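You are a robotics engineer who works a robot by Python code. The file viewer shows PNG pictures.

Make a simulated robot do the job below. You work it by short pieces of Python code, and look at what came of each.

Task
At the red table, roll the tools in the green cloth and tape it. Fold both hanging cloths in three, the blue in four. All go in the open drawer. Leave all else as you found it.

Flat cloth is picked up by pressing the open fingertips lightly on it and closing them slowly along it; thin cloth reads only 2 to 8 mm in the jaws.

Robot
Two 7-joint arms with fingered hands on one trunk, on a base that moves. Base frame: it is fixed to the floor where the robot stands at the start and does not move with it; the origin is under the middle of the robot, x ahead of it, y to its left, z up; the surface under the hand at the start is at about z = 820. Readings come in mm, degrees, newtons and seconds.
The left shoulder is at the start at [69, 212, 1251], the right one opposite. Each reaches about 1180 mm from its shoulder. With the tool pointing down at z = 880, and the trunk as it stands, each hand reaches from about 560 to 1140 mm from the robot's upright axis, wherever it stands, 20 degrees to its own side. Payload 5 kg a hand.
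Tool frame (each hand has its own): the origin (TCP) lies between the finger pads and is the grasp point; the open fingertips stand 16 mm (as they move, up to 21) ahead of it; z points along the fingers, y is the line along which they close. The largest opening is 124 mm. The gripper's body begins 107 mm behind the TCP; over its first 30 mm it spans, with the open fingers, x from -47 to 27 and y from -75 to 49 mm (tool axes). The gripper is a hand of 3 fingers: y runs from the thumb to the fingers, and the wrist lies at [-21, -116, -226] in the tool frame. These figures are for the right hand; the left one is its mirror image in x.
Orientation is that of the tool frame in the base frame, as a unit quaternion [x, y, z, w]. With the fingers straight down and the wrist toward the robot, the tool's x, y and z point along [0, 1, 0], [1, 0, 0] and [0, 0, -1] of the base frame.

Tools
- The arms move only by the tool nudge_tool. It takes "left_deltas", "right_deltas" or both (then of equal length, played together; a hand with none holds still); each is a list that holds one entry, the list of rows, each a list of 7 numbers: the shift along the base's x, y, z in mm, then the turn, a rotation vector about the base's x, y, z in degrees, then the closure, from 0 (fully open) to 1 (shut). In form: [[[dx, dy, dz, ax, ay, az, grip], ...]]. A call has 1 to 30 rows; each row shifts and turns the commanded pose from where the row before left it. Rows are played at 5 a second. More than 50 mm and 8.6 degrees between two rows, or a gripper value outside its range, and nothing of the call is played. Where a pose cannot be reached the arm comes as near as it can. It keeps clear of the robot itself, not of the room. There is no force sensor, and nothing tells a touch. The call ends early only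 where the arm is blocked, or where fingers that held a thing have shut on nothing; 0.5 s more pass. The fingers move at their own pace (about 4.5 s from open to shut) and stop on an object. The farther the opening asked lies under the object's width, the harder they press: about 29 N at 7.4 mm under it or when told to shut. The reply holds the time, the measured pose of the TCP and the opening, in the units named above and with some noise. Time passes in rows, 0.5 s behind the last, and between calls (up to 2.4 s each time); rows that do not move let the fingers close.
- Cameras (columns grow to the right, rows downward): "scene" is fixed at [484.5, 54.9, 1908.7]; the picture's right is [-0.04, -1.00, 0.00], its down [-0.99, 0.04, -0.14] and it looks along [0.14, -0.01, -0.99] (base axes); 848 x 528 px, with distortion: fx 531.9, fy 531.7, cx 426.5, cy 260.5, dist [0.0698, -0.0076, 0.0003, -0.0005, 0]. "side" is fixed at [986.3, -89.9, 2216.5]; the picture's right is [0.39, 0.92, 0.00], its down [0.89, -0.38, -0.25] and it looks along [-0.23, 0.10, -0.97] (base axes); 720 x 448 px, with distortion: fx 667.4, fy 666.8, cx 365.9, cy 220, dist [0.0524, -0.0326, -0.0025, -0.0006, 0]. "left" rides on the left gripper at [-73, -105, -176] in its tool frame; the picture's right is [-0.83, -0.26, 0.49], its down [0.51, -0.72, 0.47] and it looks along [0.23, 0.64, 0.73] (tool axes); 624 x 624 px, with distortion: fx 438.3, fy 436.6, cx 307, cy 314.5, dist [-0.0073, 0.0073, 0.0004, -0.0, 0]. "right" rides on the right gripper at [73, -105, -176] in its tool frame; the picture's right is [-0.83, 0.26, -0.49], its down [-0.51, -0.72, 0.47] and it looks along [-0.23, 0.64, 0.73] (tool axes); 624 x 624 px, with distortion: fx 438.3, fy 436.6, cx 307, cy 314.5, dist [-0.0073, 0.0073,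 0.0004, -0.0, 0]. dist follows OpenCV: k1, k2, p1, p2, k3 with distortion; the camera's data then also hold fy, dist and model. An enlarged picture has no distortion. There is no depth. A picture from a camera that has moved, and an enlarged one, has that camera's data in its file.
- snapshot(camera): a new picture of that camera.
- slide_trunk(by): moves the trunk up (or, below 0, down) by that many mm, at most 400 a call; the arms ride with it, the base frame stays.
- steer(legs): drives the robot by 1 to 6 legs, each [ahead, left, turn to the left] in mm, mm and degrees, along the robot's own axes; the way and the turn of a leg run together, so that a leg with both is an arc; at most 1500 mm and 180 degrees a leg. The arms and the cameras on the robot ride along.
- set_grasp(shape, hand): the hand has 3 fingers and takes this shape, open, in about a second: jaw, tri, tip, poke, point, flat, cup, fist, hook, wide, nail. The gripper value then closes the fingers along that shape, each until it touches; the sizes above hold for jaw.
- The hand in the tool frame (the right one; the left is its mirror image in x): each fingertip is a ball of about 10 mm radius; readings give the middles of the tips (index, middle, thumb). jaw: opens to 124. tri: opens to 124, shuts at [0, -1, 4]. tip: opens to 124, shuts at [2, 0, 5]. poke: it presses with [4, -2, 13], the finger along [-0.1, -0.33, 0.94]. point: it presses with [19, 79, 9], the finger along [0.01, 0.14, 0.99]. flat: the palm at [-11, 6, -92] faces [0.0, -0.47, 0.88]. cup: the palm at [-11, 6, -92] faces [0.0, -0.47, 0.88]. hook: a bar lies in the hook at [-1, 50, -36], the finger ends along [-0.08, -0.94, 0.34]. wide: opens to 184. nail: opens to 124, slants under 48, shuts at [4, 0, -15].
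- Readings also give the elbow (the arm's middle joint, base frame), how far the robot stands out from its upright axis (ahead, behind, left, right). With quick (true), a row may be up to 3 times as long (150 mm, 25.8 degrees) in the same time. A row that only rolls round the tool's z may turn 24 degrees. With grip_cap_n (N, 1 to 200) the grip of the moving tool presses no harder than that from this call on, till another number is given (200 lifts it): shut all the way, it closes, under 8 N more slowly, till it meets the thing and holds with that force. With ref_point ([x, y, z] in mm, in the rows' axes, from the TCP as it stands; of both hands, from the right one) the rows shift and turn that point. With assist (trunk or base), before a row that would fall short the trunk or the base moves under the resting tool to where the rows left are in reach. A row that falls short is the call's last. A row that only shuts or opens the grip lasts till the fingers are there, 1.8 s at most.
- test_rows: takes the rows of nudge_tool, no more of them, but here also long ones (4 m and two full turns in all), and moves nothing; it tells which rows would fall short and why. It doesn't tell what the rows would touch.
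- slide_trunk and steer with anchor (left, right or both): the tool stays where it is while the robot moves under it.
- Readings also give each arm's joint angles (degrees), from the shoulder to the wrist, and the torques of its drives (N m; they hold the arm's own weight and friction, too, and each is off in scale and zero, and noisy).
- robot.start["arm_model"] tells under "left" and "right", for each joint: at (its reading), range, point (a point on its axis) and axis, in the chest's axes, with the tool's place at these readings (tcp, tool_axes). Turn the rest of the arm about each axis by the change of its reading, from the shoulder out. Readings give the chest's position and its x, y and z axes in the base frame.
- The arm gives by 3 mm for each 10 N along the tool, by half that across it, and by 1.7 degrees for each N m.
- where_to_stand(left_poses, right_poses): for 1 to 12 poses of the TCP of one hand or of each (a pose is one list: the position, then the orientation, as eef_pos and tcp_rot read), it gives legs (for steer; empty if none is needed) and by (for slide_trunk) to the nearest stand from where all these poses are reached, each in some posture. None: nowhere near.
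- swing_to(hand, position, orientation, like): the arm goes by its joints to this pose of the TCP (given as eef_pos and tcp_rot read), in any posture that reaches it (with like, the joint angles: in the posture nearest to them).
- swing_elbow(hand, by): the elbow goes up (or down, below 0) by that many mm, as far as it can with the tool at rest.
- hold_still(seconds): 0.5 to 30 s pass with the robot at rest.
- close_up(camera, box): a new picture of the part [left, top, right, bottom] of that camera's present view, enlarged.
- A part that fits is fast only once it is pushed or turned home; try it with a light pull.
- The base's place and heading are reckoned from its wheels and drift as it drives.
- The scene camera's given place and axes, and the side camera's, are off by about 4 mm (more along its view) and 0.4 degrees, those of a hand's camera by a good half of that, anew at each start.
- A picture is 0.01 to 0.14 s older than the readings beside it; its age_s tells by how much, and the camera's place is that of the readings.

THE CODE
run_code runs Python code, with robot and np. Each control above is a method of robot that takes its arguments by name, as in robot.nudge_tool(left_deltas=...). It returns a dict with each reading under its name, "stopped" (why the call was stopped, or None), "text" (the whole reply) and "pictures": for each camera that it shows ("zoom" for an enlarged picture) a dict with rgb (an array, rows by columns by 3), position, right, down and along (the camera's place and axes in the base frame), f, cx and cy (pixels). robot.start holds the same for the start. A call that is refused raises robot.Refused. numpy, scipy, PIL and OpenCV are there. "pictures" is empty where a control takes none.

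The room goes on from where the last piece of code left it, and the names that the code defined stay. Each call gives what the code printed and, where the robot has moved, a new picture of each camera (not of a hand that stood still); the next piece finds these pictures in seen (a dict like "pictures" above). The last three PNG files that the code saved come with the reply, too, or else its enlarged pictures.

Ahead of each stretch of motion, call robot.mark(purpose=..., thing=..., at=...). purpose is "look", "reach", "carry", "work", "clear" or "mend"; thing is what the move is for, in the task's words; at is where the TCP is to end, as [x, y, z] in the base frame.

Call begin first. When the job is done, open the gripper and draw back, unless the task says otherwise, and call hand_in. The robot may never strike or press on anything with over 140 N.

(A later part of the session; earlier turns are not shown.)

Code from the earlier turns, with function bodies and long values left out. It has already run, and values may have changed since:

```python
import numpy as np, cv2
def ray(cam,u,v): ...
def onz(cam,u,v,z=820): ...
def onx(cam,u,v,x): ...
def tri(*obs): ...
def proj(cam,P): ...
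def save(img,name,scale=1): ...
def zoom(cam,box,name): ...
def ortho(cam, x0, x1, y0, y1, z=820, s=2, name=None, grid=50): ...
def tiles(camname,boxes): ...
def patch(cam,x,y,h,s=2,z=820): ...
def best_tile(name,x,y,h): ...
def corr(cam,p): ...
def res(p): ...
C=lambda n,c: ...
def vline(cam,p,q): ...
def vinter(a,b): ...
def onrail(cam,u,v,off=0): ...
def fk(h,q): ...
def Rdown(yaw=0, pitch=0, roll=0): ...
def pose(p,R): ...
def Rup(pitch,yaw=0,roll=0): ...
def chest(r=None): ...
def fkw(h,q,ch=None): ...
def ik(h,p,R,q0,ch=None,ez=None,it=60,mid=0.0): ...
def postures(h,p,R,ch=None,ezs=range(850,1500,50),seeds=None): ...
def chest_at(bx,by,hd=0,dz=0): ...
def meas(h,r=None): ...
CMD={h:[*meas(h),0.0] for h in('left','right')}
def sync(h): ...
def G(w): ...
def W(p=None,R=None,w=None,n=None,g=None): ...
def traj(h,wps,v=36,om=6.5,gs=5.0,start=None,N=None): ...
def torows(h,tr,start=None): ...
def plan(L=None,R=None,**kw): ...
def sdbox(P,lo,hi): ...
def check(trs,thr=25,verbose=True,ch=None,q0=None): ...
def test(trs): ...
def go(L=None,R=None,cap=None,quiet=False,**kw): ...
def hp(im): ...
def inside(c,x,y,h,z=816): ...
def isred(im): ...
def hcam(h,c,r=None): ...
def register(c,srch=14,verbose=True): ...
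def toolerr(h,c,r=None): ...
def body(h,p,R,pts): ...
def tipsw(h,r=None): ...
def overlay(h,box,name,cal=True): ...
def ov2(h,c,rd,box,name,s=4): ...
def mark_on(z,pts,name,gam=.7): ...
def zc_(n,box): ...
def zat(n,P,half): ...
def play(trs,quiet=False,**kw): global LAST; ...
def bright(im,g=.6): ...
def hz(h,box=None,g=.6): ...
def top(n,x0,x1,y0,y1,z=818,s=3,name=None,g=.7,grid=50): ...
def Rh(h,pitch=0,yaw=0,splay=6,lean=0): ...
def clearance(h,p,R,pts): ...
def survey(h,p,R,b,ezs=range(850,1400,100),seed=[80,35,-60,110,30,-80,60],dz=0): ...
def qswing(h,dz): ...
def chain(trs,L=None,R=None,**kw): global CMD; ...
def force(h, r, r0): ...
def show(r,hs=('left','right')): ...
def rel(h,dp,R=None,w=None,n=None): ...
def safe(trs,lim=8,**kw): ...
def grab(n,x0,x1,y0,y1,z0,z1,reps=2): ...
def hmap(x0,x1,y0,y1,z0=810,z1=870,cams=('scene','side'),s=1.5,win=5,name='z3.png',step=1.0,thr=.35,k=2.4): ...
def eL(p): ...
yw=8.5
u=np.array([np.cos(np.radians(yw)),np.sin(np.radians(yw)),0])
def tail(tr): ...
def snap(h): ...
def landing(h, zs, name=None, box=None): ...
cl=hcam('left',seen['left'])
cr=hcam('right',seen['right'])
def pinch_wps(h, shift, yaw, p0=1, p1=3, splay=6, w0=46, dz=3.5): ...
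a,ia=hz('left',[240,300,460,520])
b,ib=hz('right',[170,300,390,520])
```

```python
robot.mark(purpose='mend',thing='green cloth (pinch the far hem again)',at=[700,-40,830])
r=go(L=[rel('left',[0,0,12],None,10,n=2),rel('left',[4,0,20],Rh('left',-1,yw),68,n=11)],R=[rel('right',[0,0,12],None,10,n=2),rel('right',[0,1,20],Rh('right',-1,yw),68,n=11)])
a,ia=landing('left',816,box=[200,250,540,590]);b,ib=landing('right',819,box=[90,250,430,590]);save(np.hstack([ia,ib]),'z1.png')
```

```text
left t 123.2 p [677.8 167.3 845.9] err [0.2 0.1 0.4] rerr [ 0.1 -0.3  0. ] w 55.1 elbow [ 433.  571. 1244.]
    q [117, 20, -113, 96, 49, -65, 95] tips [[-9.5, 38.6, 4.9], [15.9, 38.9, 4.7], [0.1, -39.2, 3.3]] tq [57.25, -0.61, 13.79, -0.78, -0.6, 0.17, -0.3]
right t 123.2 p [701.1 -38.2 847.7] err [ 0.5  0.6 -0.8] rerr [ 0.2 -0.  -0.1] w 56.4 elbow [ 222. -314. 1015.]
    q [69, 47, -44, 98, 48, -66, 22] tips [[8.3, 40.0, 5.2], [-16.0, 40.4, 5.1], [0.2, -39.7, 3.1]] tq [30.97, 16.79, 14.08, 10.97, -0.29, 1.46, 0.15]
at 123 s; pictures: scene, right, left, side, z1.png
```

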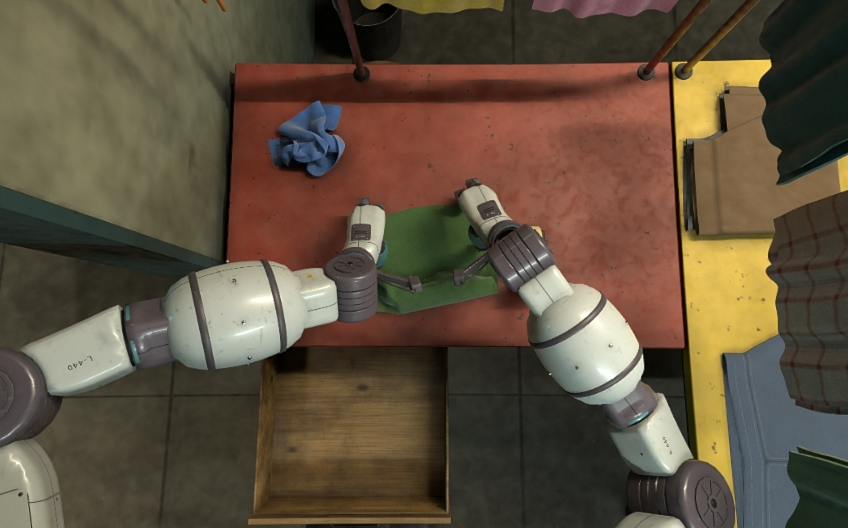

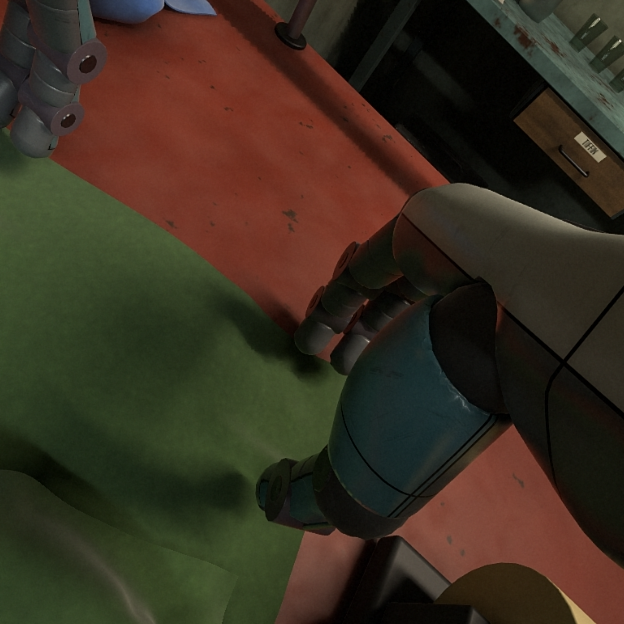

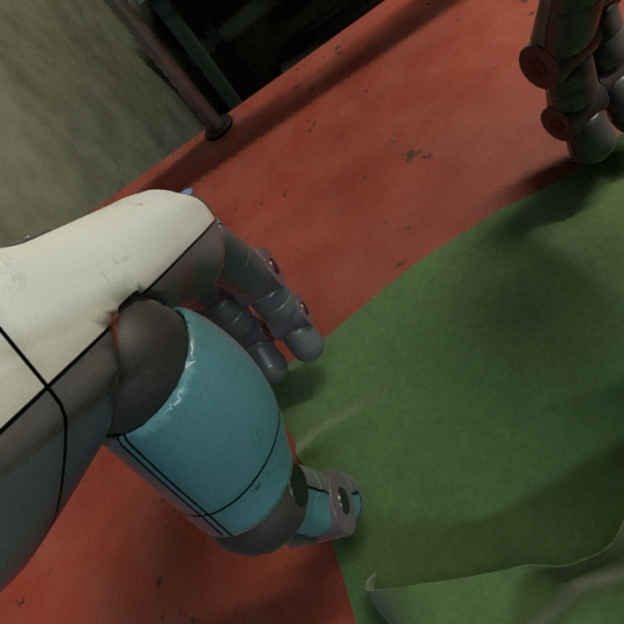

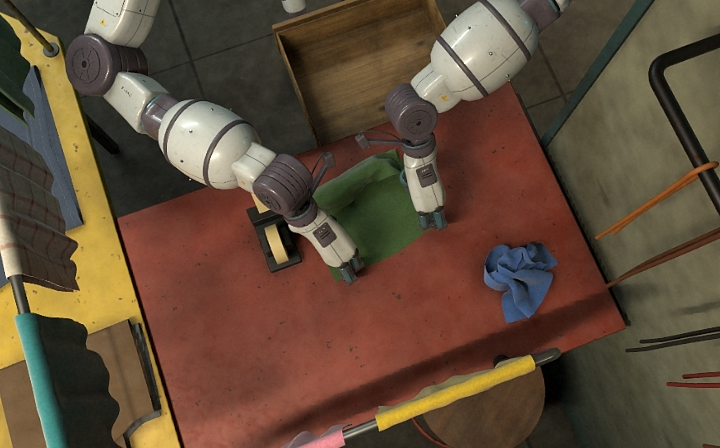

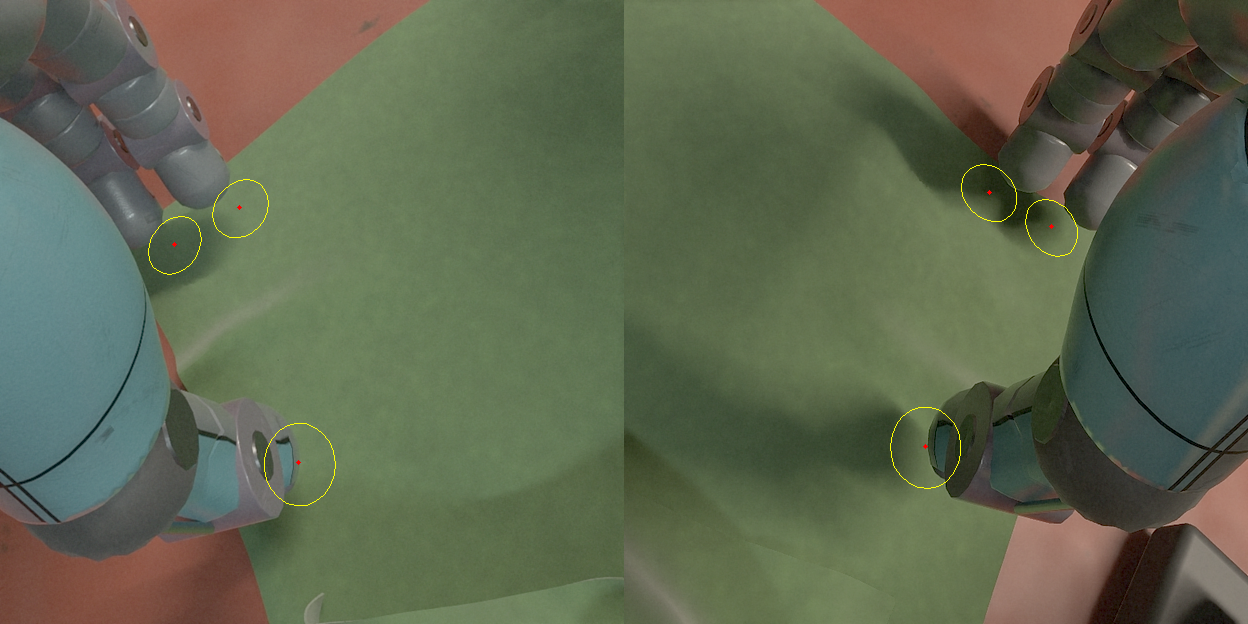

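```python
def atz(h,z,**k):
    p=CMD[h][0].copy();p[2]=z;return W(p,**k)
r=go(L=[atz('left',835,n=2),atz('left',829.5,n=2)],R=[atz('right',837,n=2),atz('right',831.5,n=2)])
r=go(L=[rel('left',-20*u+[0,0,-.5],Rh('left',-1.5,yw),28,n=10)],R=[rel('right',-20*u+[0,0,-.5],Rh('right',-1,yw),28,n=10)])
a,ia=hz('left',[220,270,500,550]);b,ib=hz('right',[130,270,410,550]);save(np.hstack([ia,ib]),'z1.png')
```

```text
left t 124.9 p [677.7 167.3 831.2] err [0.1 0.1 1.7] rerr [ 0.1 -0.2 -0.1] w 64.5 elbow [ 433.  569. 1233.]
    q [116, 19, -113, 95, 48, -65, 95] tips [[-8.6, 43.3, 4.9], [16.0, 44.4, 5.2], [-0.1, -44.1, 4.0]] tq [52.71, -0.63, 12.59, 0.08, -0.11, 0.16, -0.3]
right t 124.9 p [701.  -38.3 833.3] err [0.4 0.5 1.8] rerr [ 0.2 -0.4 -0.1] w 65.8 elbow [ 218. -312. 1009.]
    q [68, 47, -44, 97, 47, -65, 22] tips [[7.8, 43.0, 4.8], [-15.4, 44.8, 5.1], [0.0, -45.4, 3.1]] tq [27.11, 17.87, 12.46, 10.05, 0.04, 0.77, 0.17]
left t 127.4 p [658.5 164.3 828.9] err [ 0.7  0.1 -0.1] rerr [ 0.1 -0.3 -0.1] w 16.6 elbow [ 432.  571. 1234.]
    q [116, 20, -114, 97, 47, -66, 97] tips [[-8.8, 11.9, 3.1], [16.2, 17.7, 3.0], [-1.1, -6.8, 0.3]] tq [55.52, -0.64, 13.58, -0.51, -0.54, 0.08, -0.35]
right t 127.4 p [681.2 -42.1 833.1] err [ 0.4 -0.3  2.1] rerr [ 0.2 -0.2 -0.1] w 26.5 elbow [ 204. -324. 1011.]
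    q [66, 48, -44, 100, 47, -65, 24] tips [[8.5, 20.0, 3.9], [-16.3, 26.1, 4.8], [0.3, -17.6, 1.6]] tq [26.1, 18.67, 12.15, 9.18, 0.13, 0.55, 0.03]
at 127 s; pictures: scene, right, left, side, z1.png
```

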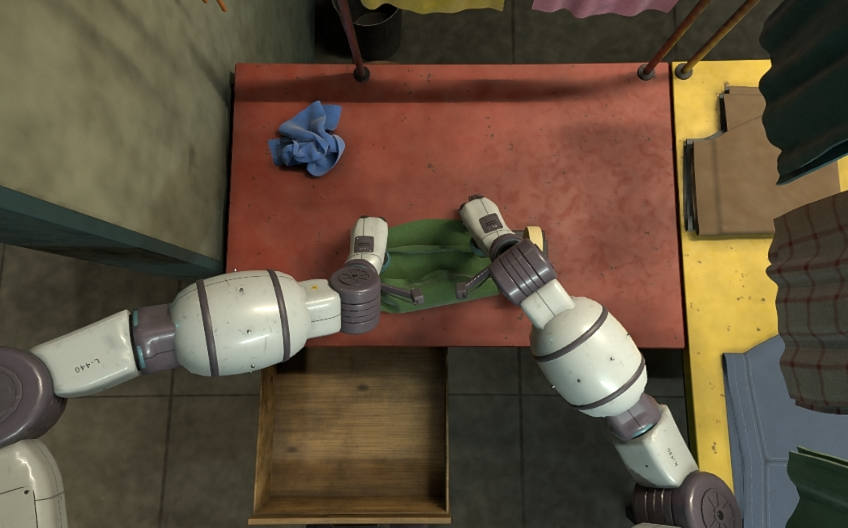

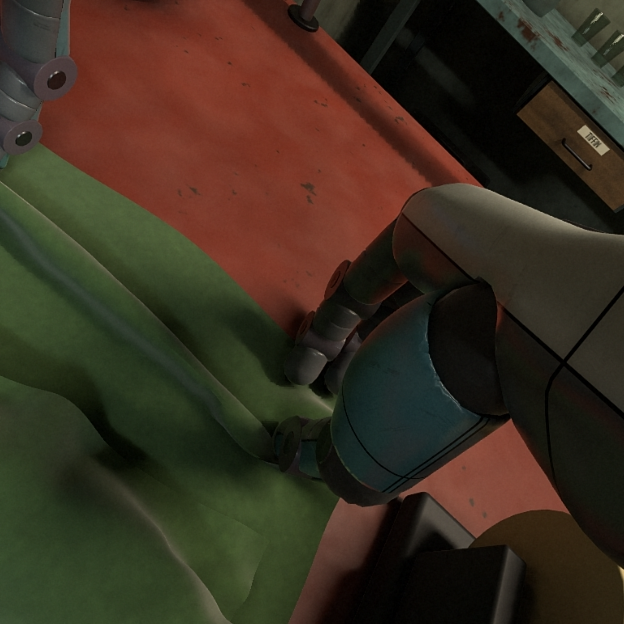

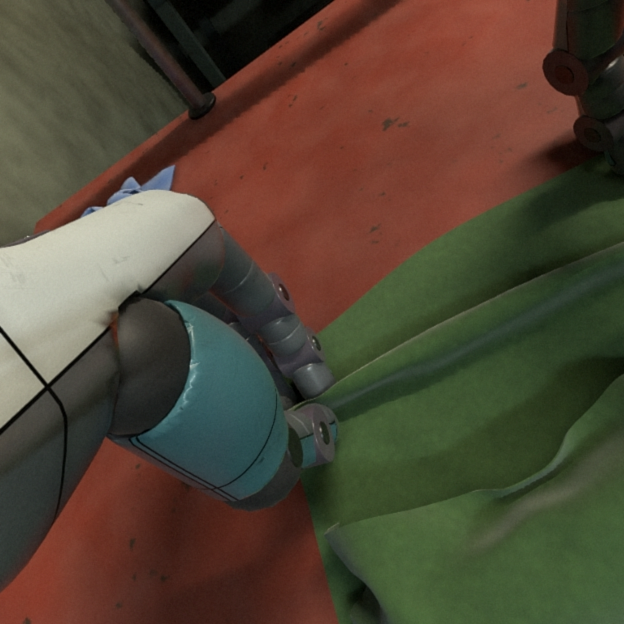

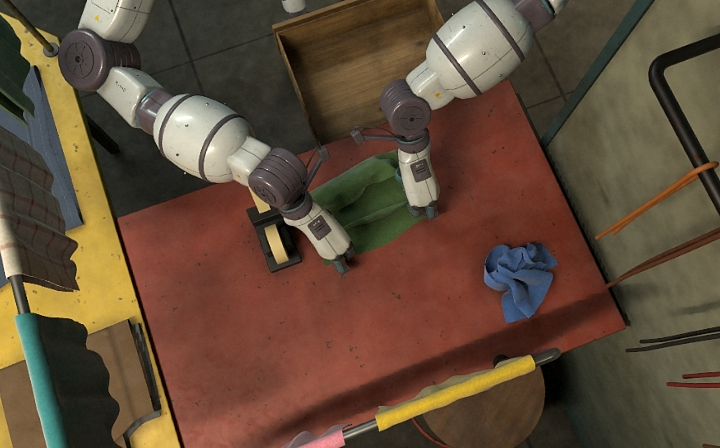

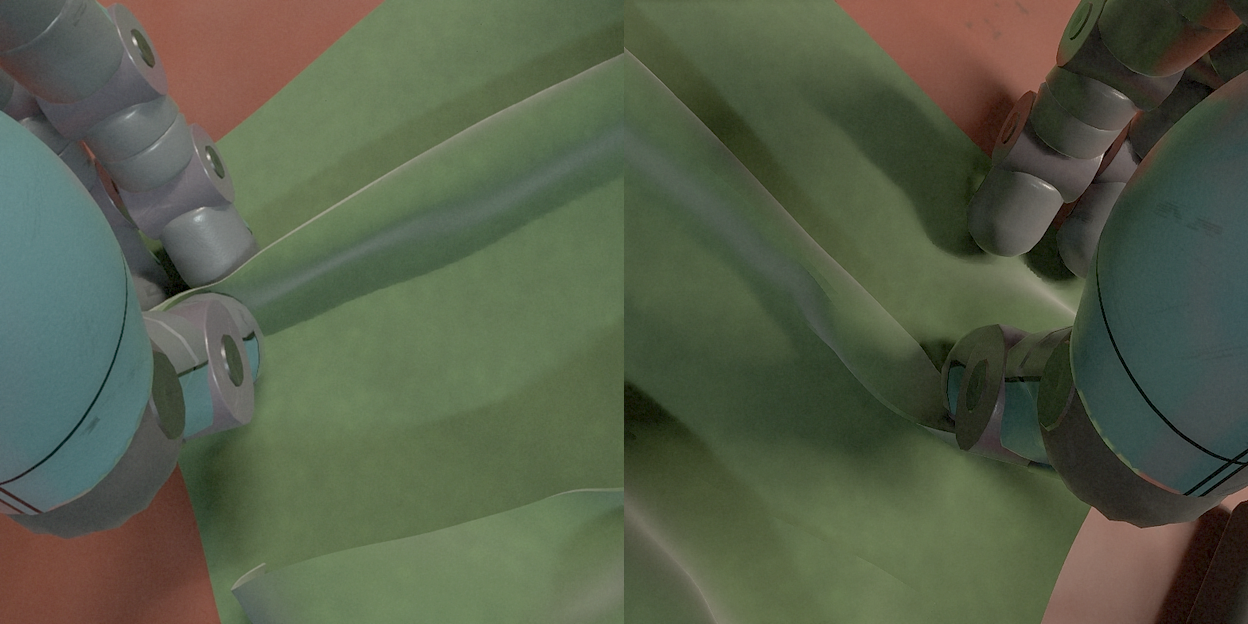

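```python
cr=hcam('right',seen['right'])
print('T corner',onz(cr,268,548,824).round(1),'T hem',onz(cr,200,505,821).round(1),'ridge foot',onz(cr,250,455,820).round(1),onz(cr,300,478,820).round(1),tipsw('right').round(1))
Hh,q,im=hmap(560,760,-110,210,k=3,win=3,thr=.3,z1=860)
a=top('scene',490,800,-120,220,825,2.2);b=top('side',490,800,-120,220,825,2.2);save(np.hstack([a,b]),'z1.png')
```

```text
T corner [621.4 -63.8 824. ] T hem [618.  -30.6 821. ] ridge foot [648.6 -35.9 820. ] [656.1 -62.  820. ] [[698.4 -28.9 829. ]
 [710.5 -51.4 827.9]
 [664.1 -46.2 831.7]]
at 129 s; pictures: z3.png, z1.png
```

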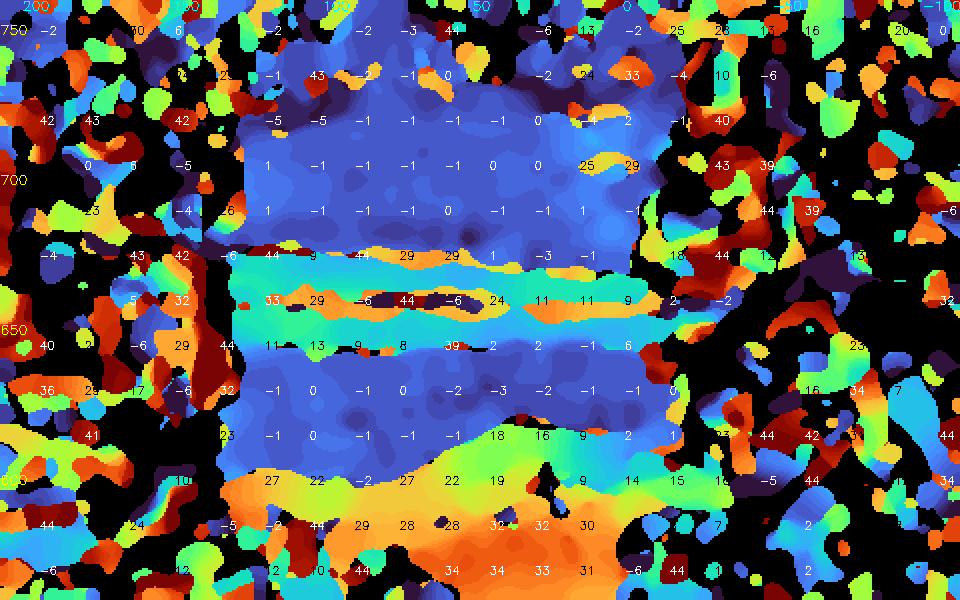

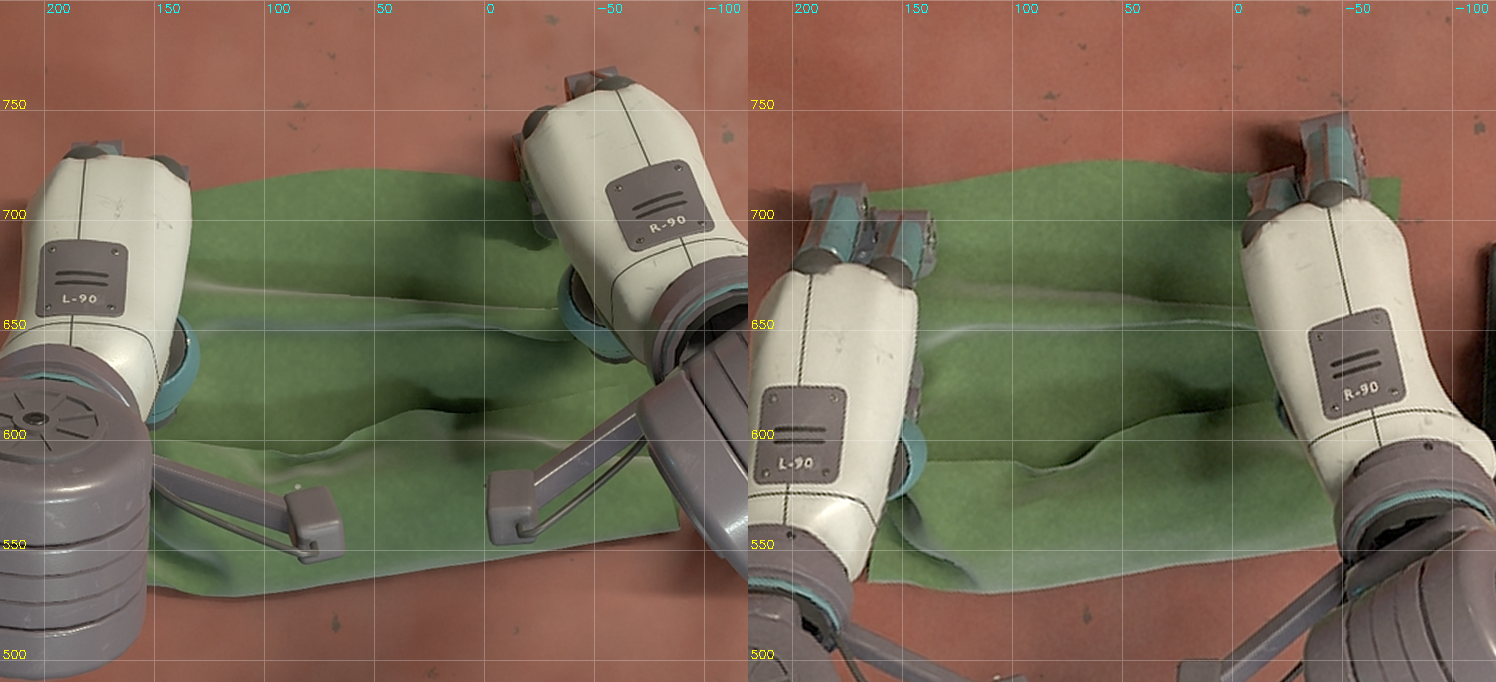

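```python
r=go(L=[rel('left',[0,0,-1],Rh('left',1,yw),0,n=5),W(None,None,n=5)],R=[rel('right',9*u+[0,0,-3.5],Rh('right',1,yw),0,n=8),W(None,None,n=2)])
a,ia=hz('left',[220,270,500,550]);b,ib=hz('right',[130,270,410,550]);save(np.hstack([ia,ib]),'z1.png')
```

```text
left t 131.2 p [657.5 164.1 830.7] err [-0.3 -0.1  2.7] rerr [-0.3  0.3 -0.1] w 29.6 elbow [ 432.  572. 1233.]
    q [115, 20, -114, 98, 45, -67, 99] tips [[-8.8, 24.3, 5.2], [15.6, 23.9, 4.5], [-0.7, -24.2, 3.5]] tq [49.88, -0.74, 11.92, 0.23, -0.15, 0.03, -0.37]
right t 131.2 p [689.9 -39.8 831.7] err [0.2 0.7 4.2] rerr [ 0.2 -0.2 -0.1] w 5.2 elbow [ 204. -321. 1007.]
    q [65, 48, -44, 99, 45, -63, 24] tips [[7.9, 9.1, 4.4], [-15.5, 10.9, 1.1], [-2.8, -3.3, 0.3]] tq [23.89, 19.72, 9.87, 7.36, -0.7, 0.11, -0.05]
at 131 s; pictures: scene, right, left, side, z1.png
```

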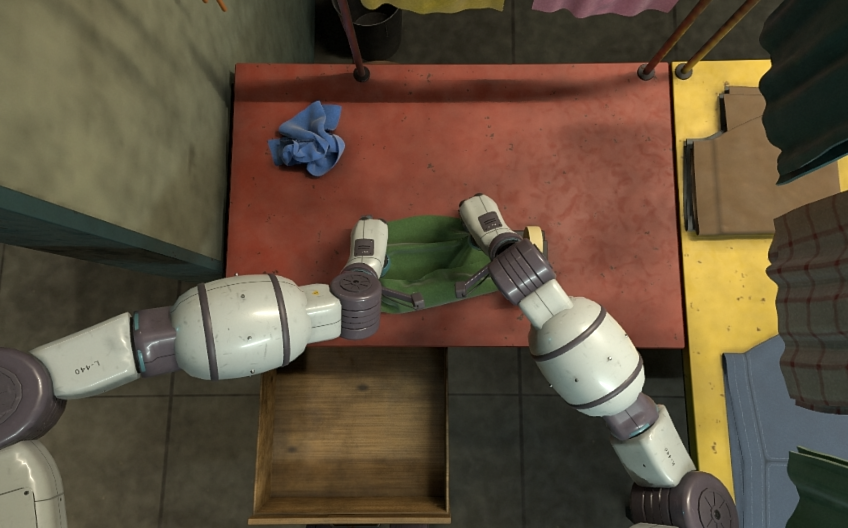

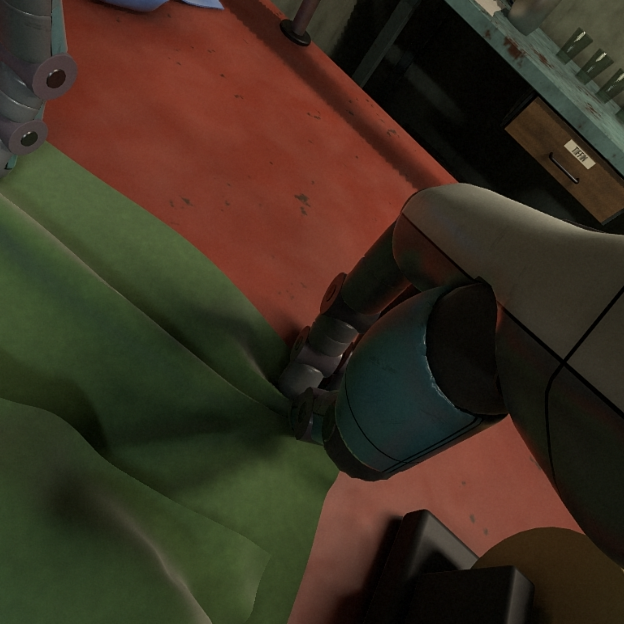

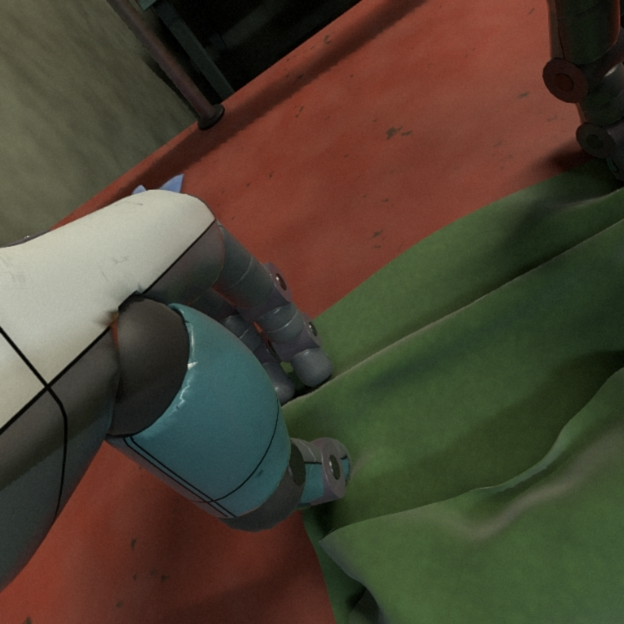

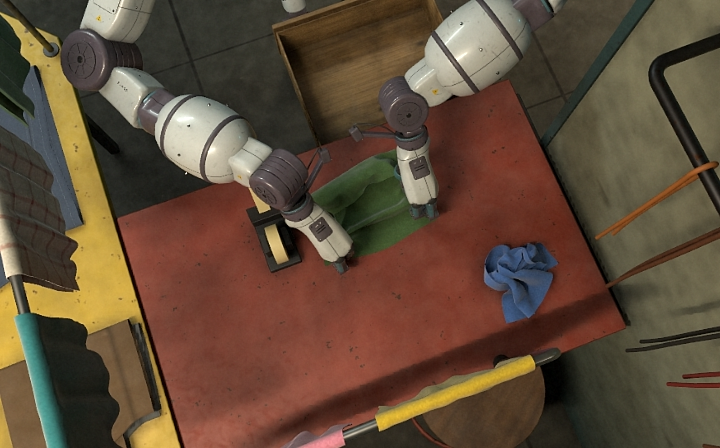

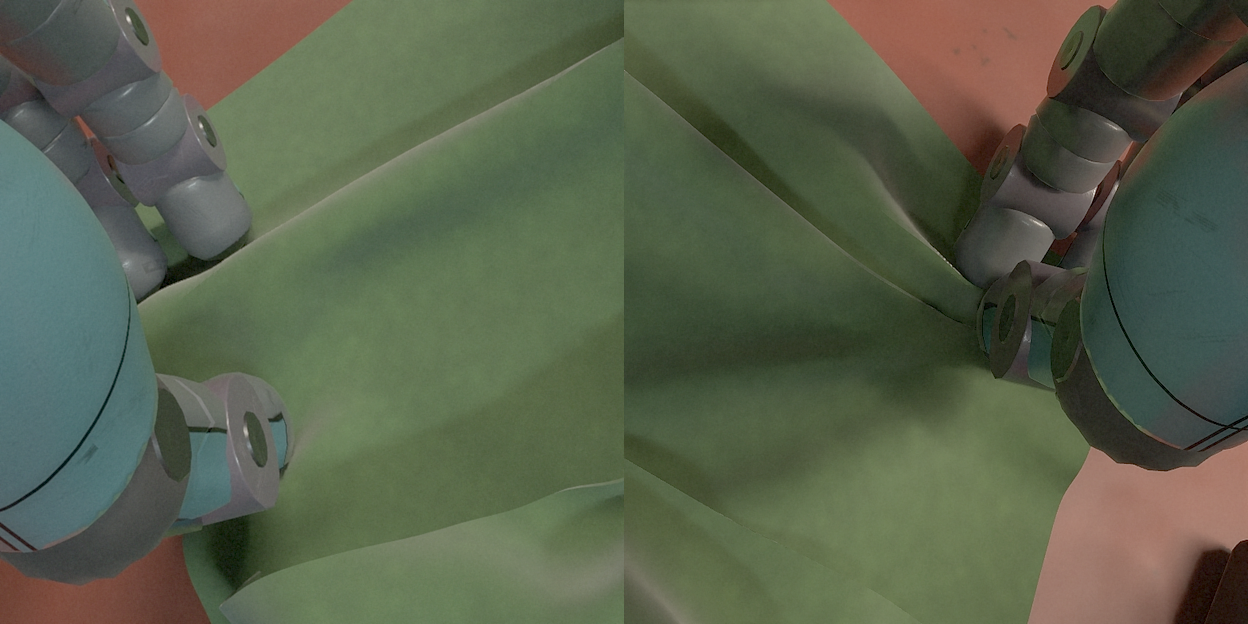

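```python
print(CMD['left'][2]);print([l for l in r['text'].split('\n') if ':' not in l or len(l)>110])
r=go(L=[rel('left',3*u+[0,0,-1.5],None,0,n=8)])
a,ia=hz('left',[220,270,500,550]);save(ia,'z1.png')
```

```text
1.0
[]
left t 133.9 p [660.  163.8 831.1] err [-0.8 -0.9  4.6] rerr [-0.5  0.5 -0.1] w 29.6 elbow [ 432.  571. 1232.]
    q [115, 20, -114, 98, 45, -66, 99] tips [[-8.8, 24.3, 5.2], [15.6, 23.9, 4.5], [-0.1, -27.2, 4.2]] tq [49.34, 0.93, 10.65, -1.05, -0.31, -0.07, -0.45]
at 134 s; pictures: scene, side, z1.png
```

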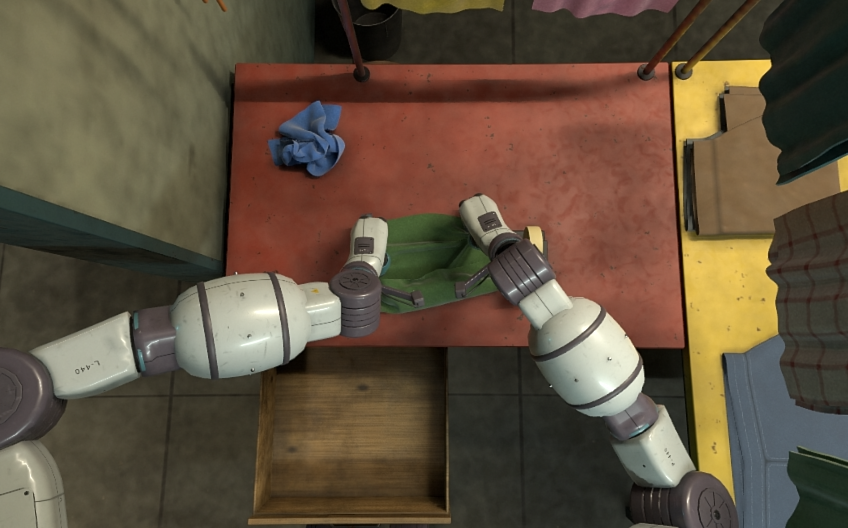

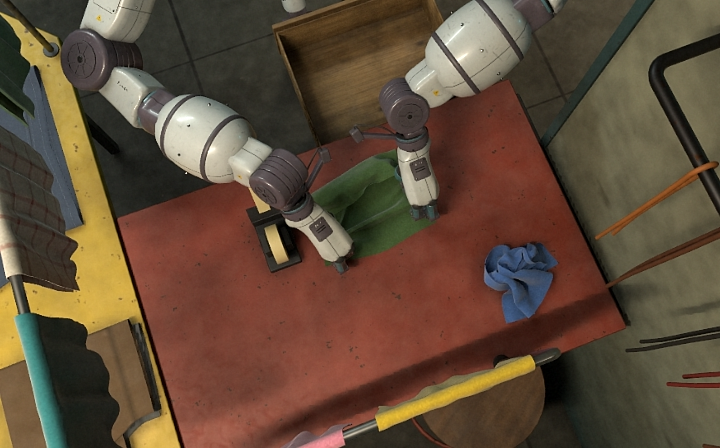

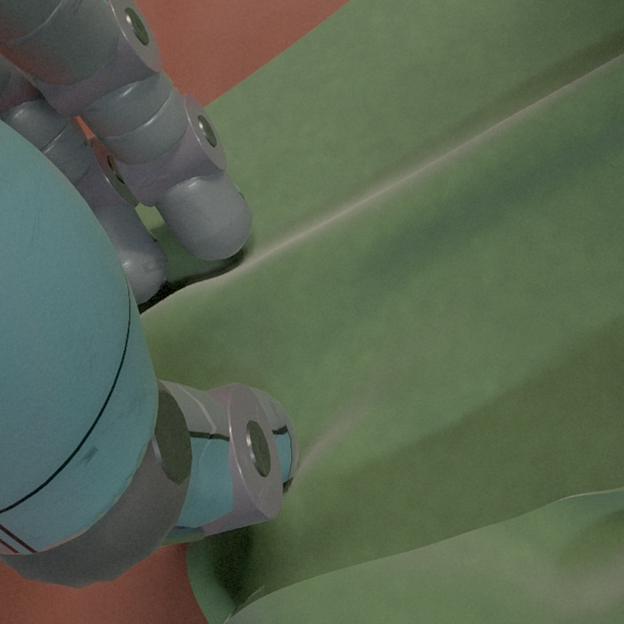

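```python
r=go(L=[atz('left',836,w=38,n=1),atz('left',836,w=38,n=3),atz('left',829.5,n=2)])
r=go(L=[rel('left',6*u+[0,0,-2.5],Rh('left',2,yw),0,n=10),W(None,None,n=2)])
a,ia=hz('left',[220,270,500,550]);save(ia,'z1.png')
```

```text
left t 135.4 p [660.6 165.  831.7] err [-0.2  0.3  2.2] rerr [ 0.1 -0.1 -0.1] w 37.2 elbow [ 433.  569. 1236.]
    q [116, 19, -114, 98, 45, -67, 99] tips [[-9.0, 28.3, 4.9], [15.6, 28.9, 4.6], [-0.1, -29.6, 4.2]] tq [53.06, -0.36, 13.09, -0.82, -0.59, 0.16, -0.31]
left t 137.9 p [665.6 165.6 829.5] err [-1.1  0.1  2.5] rerr [-0.2 -0.2 -0.1] w 6.2 elbow [ 433.  570. 1233.]
    q [116, 19, -114, 98, 43, -66, 100] tips [[-8.3, 14.2, 3.9], [14.9, 7.1, 2.3], [-1.1, -3.3, 0.6]] tq [52.54, 0.58, 12.39, -0.86, -0.46, -0.04, -0.35]
at 138 s; pictures: scene, left, side, z1.png
```

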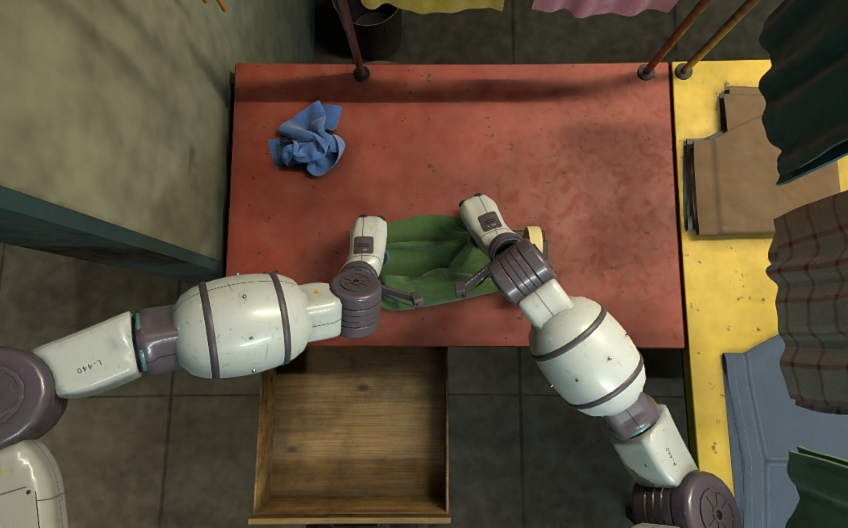

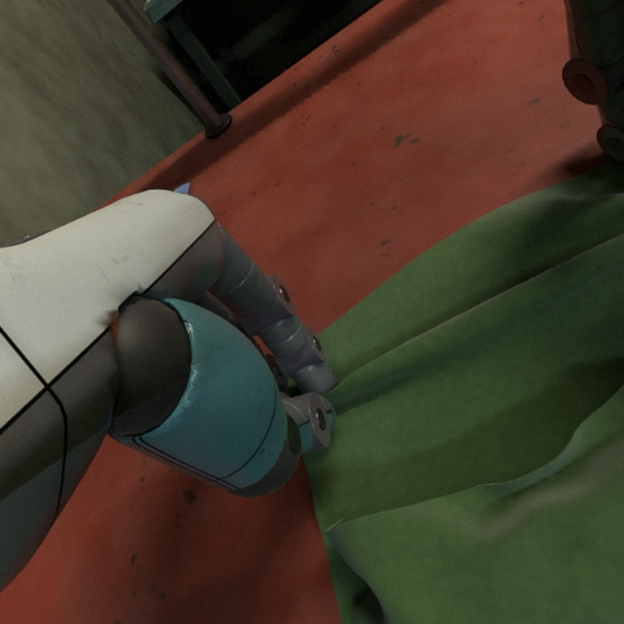

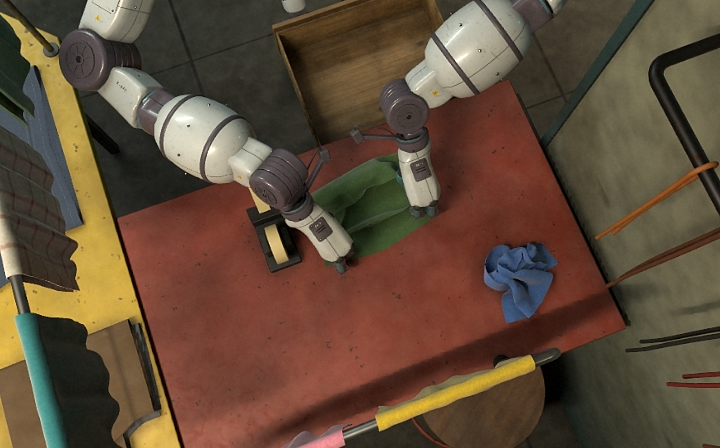

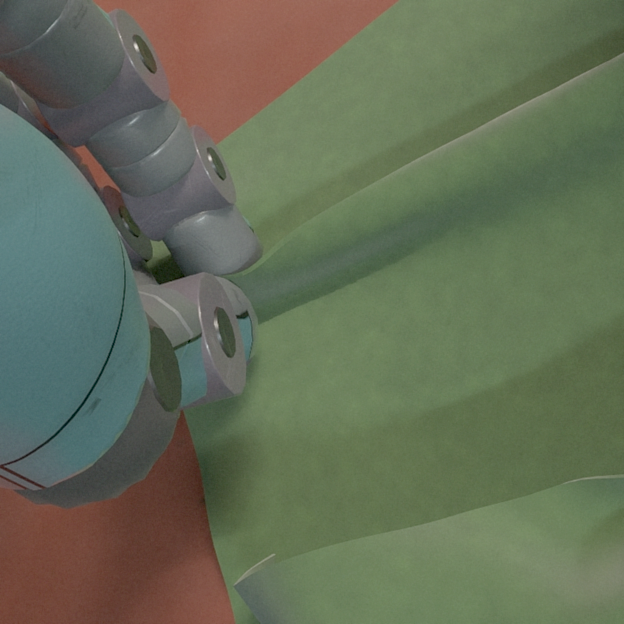

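```python
robot.mark(purpose='work',thing='green cloth (wind the rest round the bundle)',at=[600,-10,860])
tr=plan(L=[rel('left',[2,0,12],None,n=3),W([770,197,845],Rh('left',3,-2),n=9)],R=[rel('right',[1,0,12],None,n=3),W([762,-10,847],Rh('right',3,-2),n=9)])
r=play(safe(tr,thr=30))
a=top('scene',540,850,-100,240,825,2);b=top('side',540,850,-100,240,825,2);save(np.hstack([a,b]),'z1.png')
```

```text
left N 12 near: {} unreach [] elbow [ 430.  577. 1243.] q [ 117.   20. -115.   84.   50.  -50.   79.]
right N 12 near: {'tape': (30, 'fore', 10)} unreach [] elbow [ 261. -265.  999.] q [ 72.  39. -45.  91.  35. -67.  33.]
arm-arm (43, 'cam', 'cam', 6)
left t 140.8 p [770.3 196.7 845.5] err [ 0.3 -0.3  0.5] rerr [-0.   0.2 -0.2] w 4.9 elbow [ 431.  577. 1244.]
    q [117, 20, -115, 84, 50, -49, 79] tips [[-11.2, 12.7, 5.1], [14.8, 5.4, 1.2], [-3.4, -2.0, 0.3]] tq [60.5, 0.69, 13.5, -2.37, -0.59, 0.27, -0.32]
right t 140.8 p [762.  -10.  846.7] err [ 0.   0.  -0.3] rerr [ 0.3  0.  -0.1] w 2.6 elbow [ 261. -264.  996.]
    q [71, 39, -45, 91, 35, -67, 33] tips [[4.9, 8.5, 5.0], [-16.6, 11.3, 3.2], [-5.0, -4.1, 0.3]] tq [34.13, 14.49, 12.98, 11.48, -0.46, 1.4, 0.12]
at 141 s; pictures: scene, right, left, side, z1.png
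```

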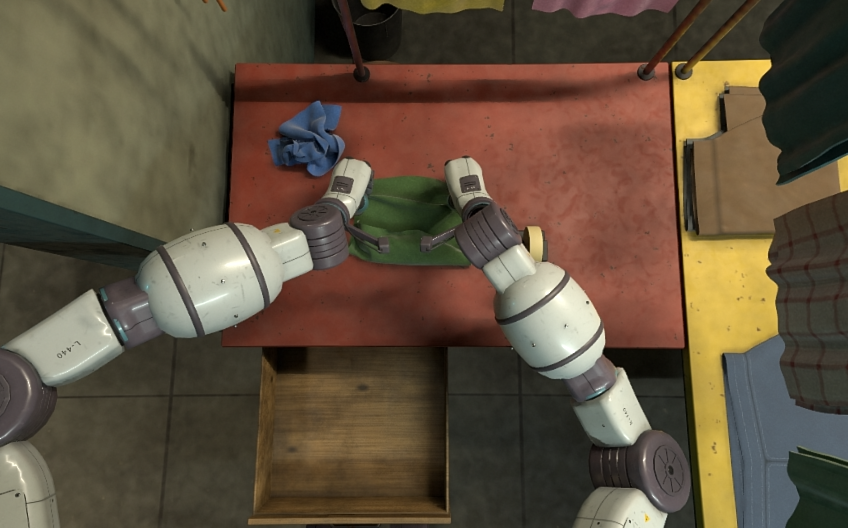

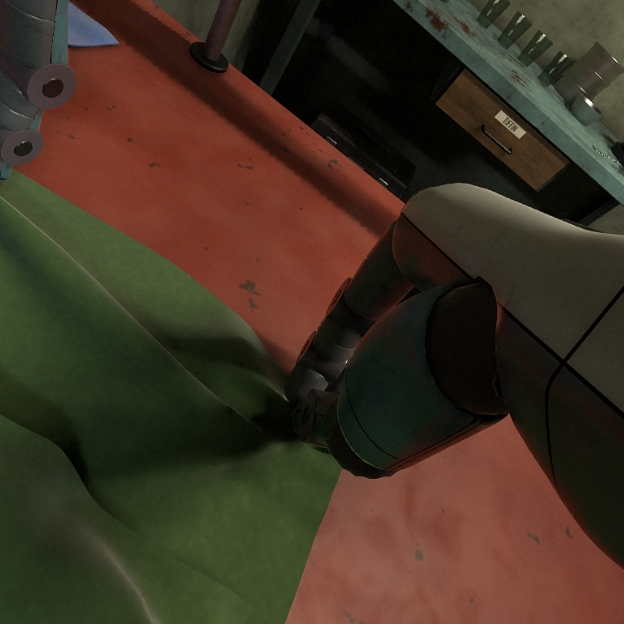

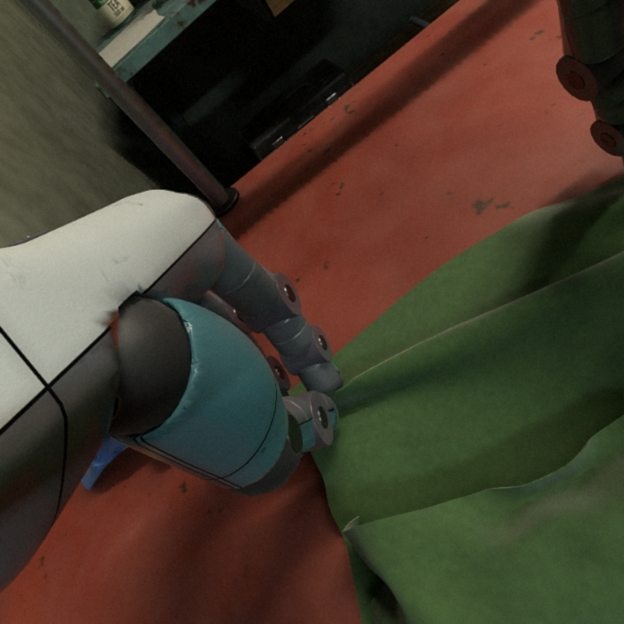

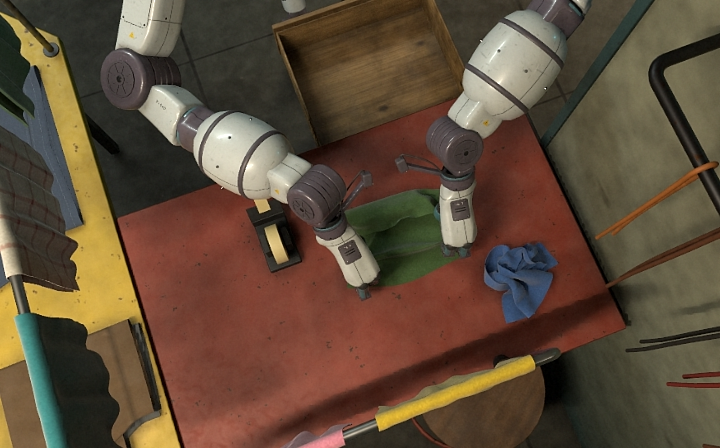

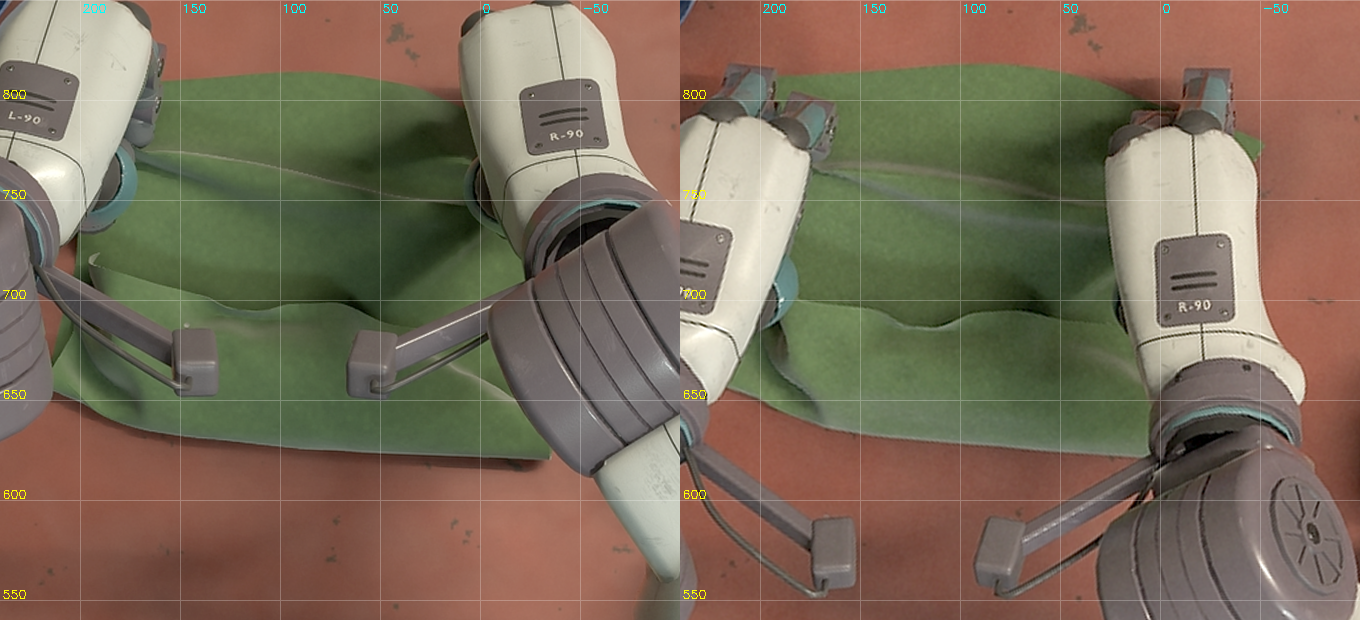

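```python
tr=plan(L=[W([752,197,882],Rh('left',10,-3),n=3),W([705,197,908],Rh('left',22,-3),n=3),W([655,197,895],Rh('left',36,-3),n=4),W([624,196,860],Rh('left',50,-3),n=4)],
        R=[W([742,-10,882],Rh('right',10,-3),n=3),W([693,-11,906],Rh('right',22,-3),n=3),W([643,-12,893],Rh('right',36,-3),n=4),W([611,-12,861],Rh('right',50,-3),n=4)])
for dz in(0,-40,-70):
    print(dz);check(tr,thr=35,q0={'right':qswing('right',dz)});check(chain(tr,L=[W([560,196,856])],R=[W([547,-12,857])]),thr=35,q0={'right':qswing('right',dz)})
```

```text
0
left N 14 near: {} unreach [] elbow [ 405.  619. 1150.] q [ 105.   25. -124.  114.  -23.  -90.  115.]
right N 14 near: {'tape': (34, 'fore', 0)} unreach [] elbow [  19. -310.  906.] q [ 29.  45. -30. 121. -39. -42.  74.]
arm-arm (44, 'cam', 'cam', 2)
left N 18 near: {} unreach [] elbow [ 401.  618. 1133.] q [ 103.   25. -125.  120.  -26.  -98.  113.]
right N 18 near: {'tape': (34, 'fore', 0)} unreach [] elbow [ -33. -324.  916.] q [ 20.  48. -27. 127. -44. -44.  77.]
arm-arm (44, 'cam', 'cam', 2)
-40
left N 14 near: {} unreach [] elbow [ 405.  619. 1150.] q [ 105.   25. -124.  114.  -23.  -90.  115.]
right N 14 near: {'tape': (25, 'fore', 0)} unreach [] elbow [ -20. -241.  849.] q [ 23.  34. -18. 121. -32. -34.  56.]
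arm-arm (44, 'cam', 'cam', 2)
left N 18 near: {} unreach [] elbow [ 401.  618. 1133.] q [ 103.   25. -125.  120.  -26.  -98.  113.]
right N 18 near: {'tape': (25, 'fore', 0)} unreach [] elbow [ -84. -243.  853.] q [ 13.  34. -14. 127. -36. -34.  58.]
arm-arm (44, 'cam', 'cam', 2)
-70
left N 14 near: {} unreach [] elbow [ 405.  619. 1150.] q [ 105.   25. -124.  114.  -23.  -90.  115.]
right N 14 near: {'tape': (19, 'fore', 0)} unreach [] elbow [ -39. -186.  818.] q [ 20.  26. -11. 121. -23. -30.  42.]
arm-arm (44, 'cam', 'cam', 2)
left N 18 near: {} unreach [] elbow [ 401.  618. 1133.] q [ 103.   25. -125.  120.  -26.  -98.  113.]
right N 18 near: {'tape': (19, 'fore', 0)} unreach [] elbow [-106. -183.  823.] q [ 11.  26.  -8. 127. -26. -29.  42.]
arm-arm (44, 'cam', 'cam', 2)
at 141 s; pictures: none, as the robot has not moved
```

```python
r=play(safe(tr))
a=top('scene',540,800,-100,240,840,2);b=top('side',540,800,-100,240,840,2);save(np.hstack([a,b]),'z1.png')
```

```text
left N 14 near: {} unreach [] elbow [ 405.  619. 1150.] q [ 105.   25. -124.  114.  -23.  -90.  115.]
right N 14 near: {} unreach [] elbow [  20. -311.  906.] q [ 29.  46. -30. 121. -39. -42.  74.]
arm-arm (44, 'cam', 'cam', 2)
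left t 144.4 p [624.8 196.4 859.6] err [ 0.8  0.4 -0.4] rerr [-0.1  0.1 -0.2] w 4.7 elbow [ 404.  621. 1149.]
    q [105, 26, -123, 113, -24, -90, 115] tips [[-11.2, 12.7, 5.1], [14.8, 5.4, 1.2], [-3.4, -2.0, 0.3]] tq [47.64, 0.55, 11.99, 4.62, -1.1, -0.54, -0.28]
right t 144.4 p [611.8 -12.3 860.3] err [ 0.8 -0.3 -0.7] rerr [-0.2 -0.   0.2] w 2.6 elbow [  19. -310.  906.]
    q [29, 45, -30, 120, -39, -42, 74] tips [[4.9, 8.5, 5.0], [-16.6, 11.3, 3.2], [-5.0, -4.1, 0.3]] tq [16.55, 21.09, 10.03, 16.08, -1.06, 0.27, 0.19]
at 144 s; pictures: scene, right, left, side, z1.png
```

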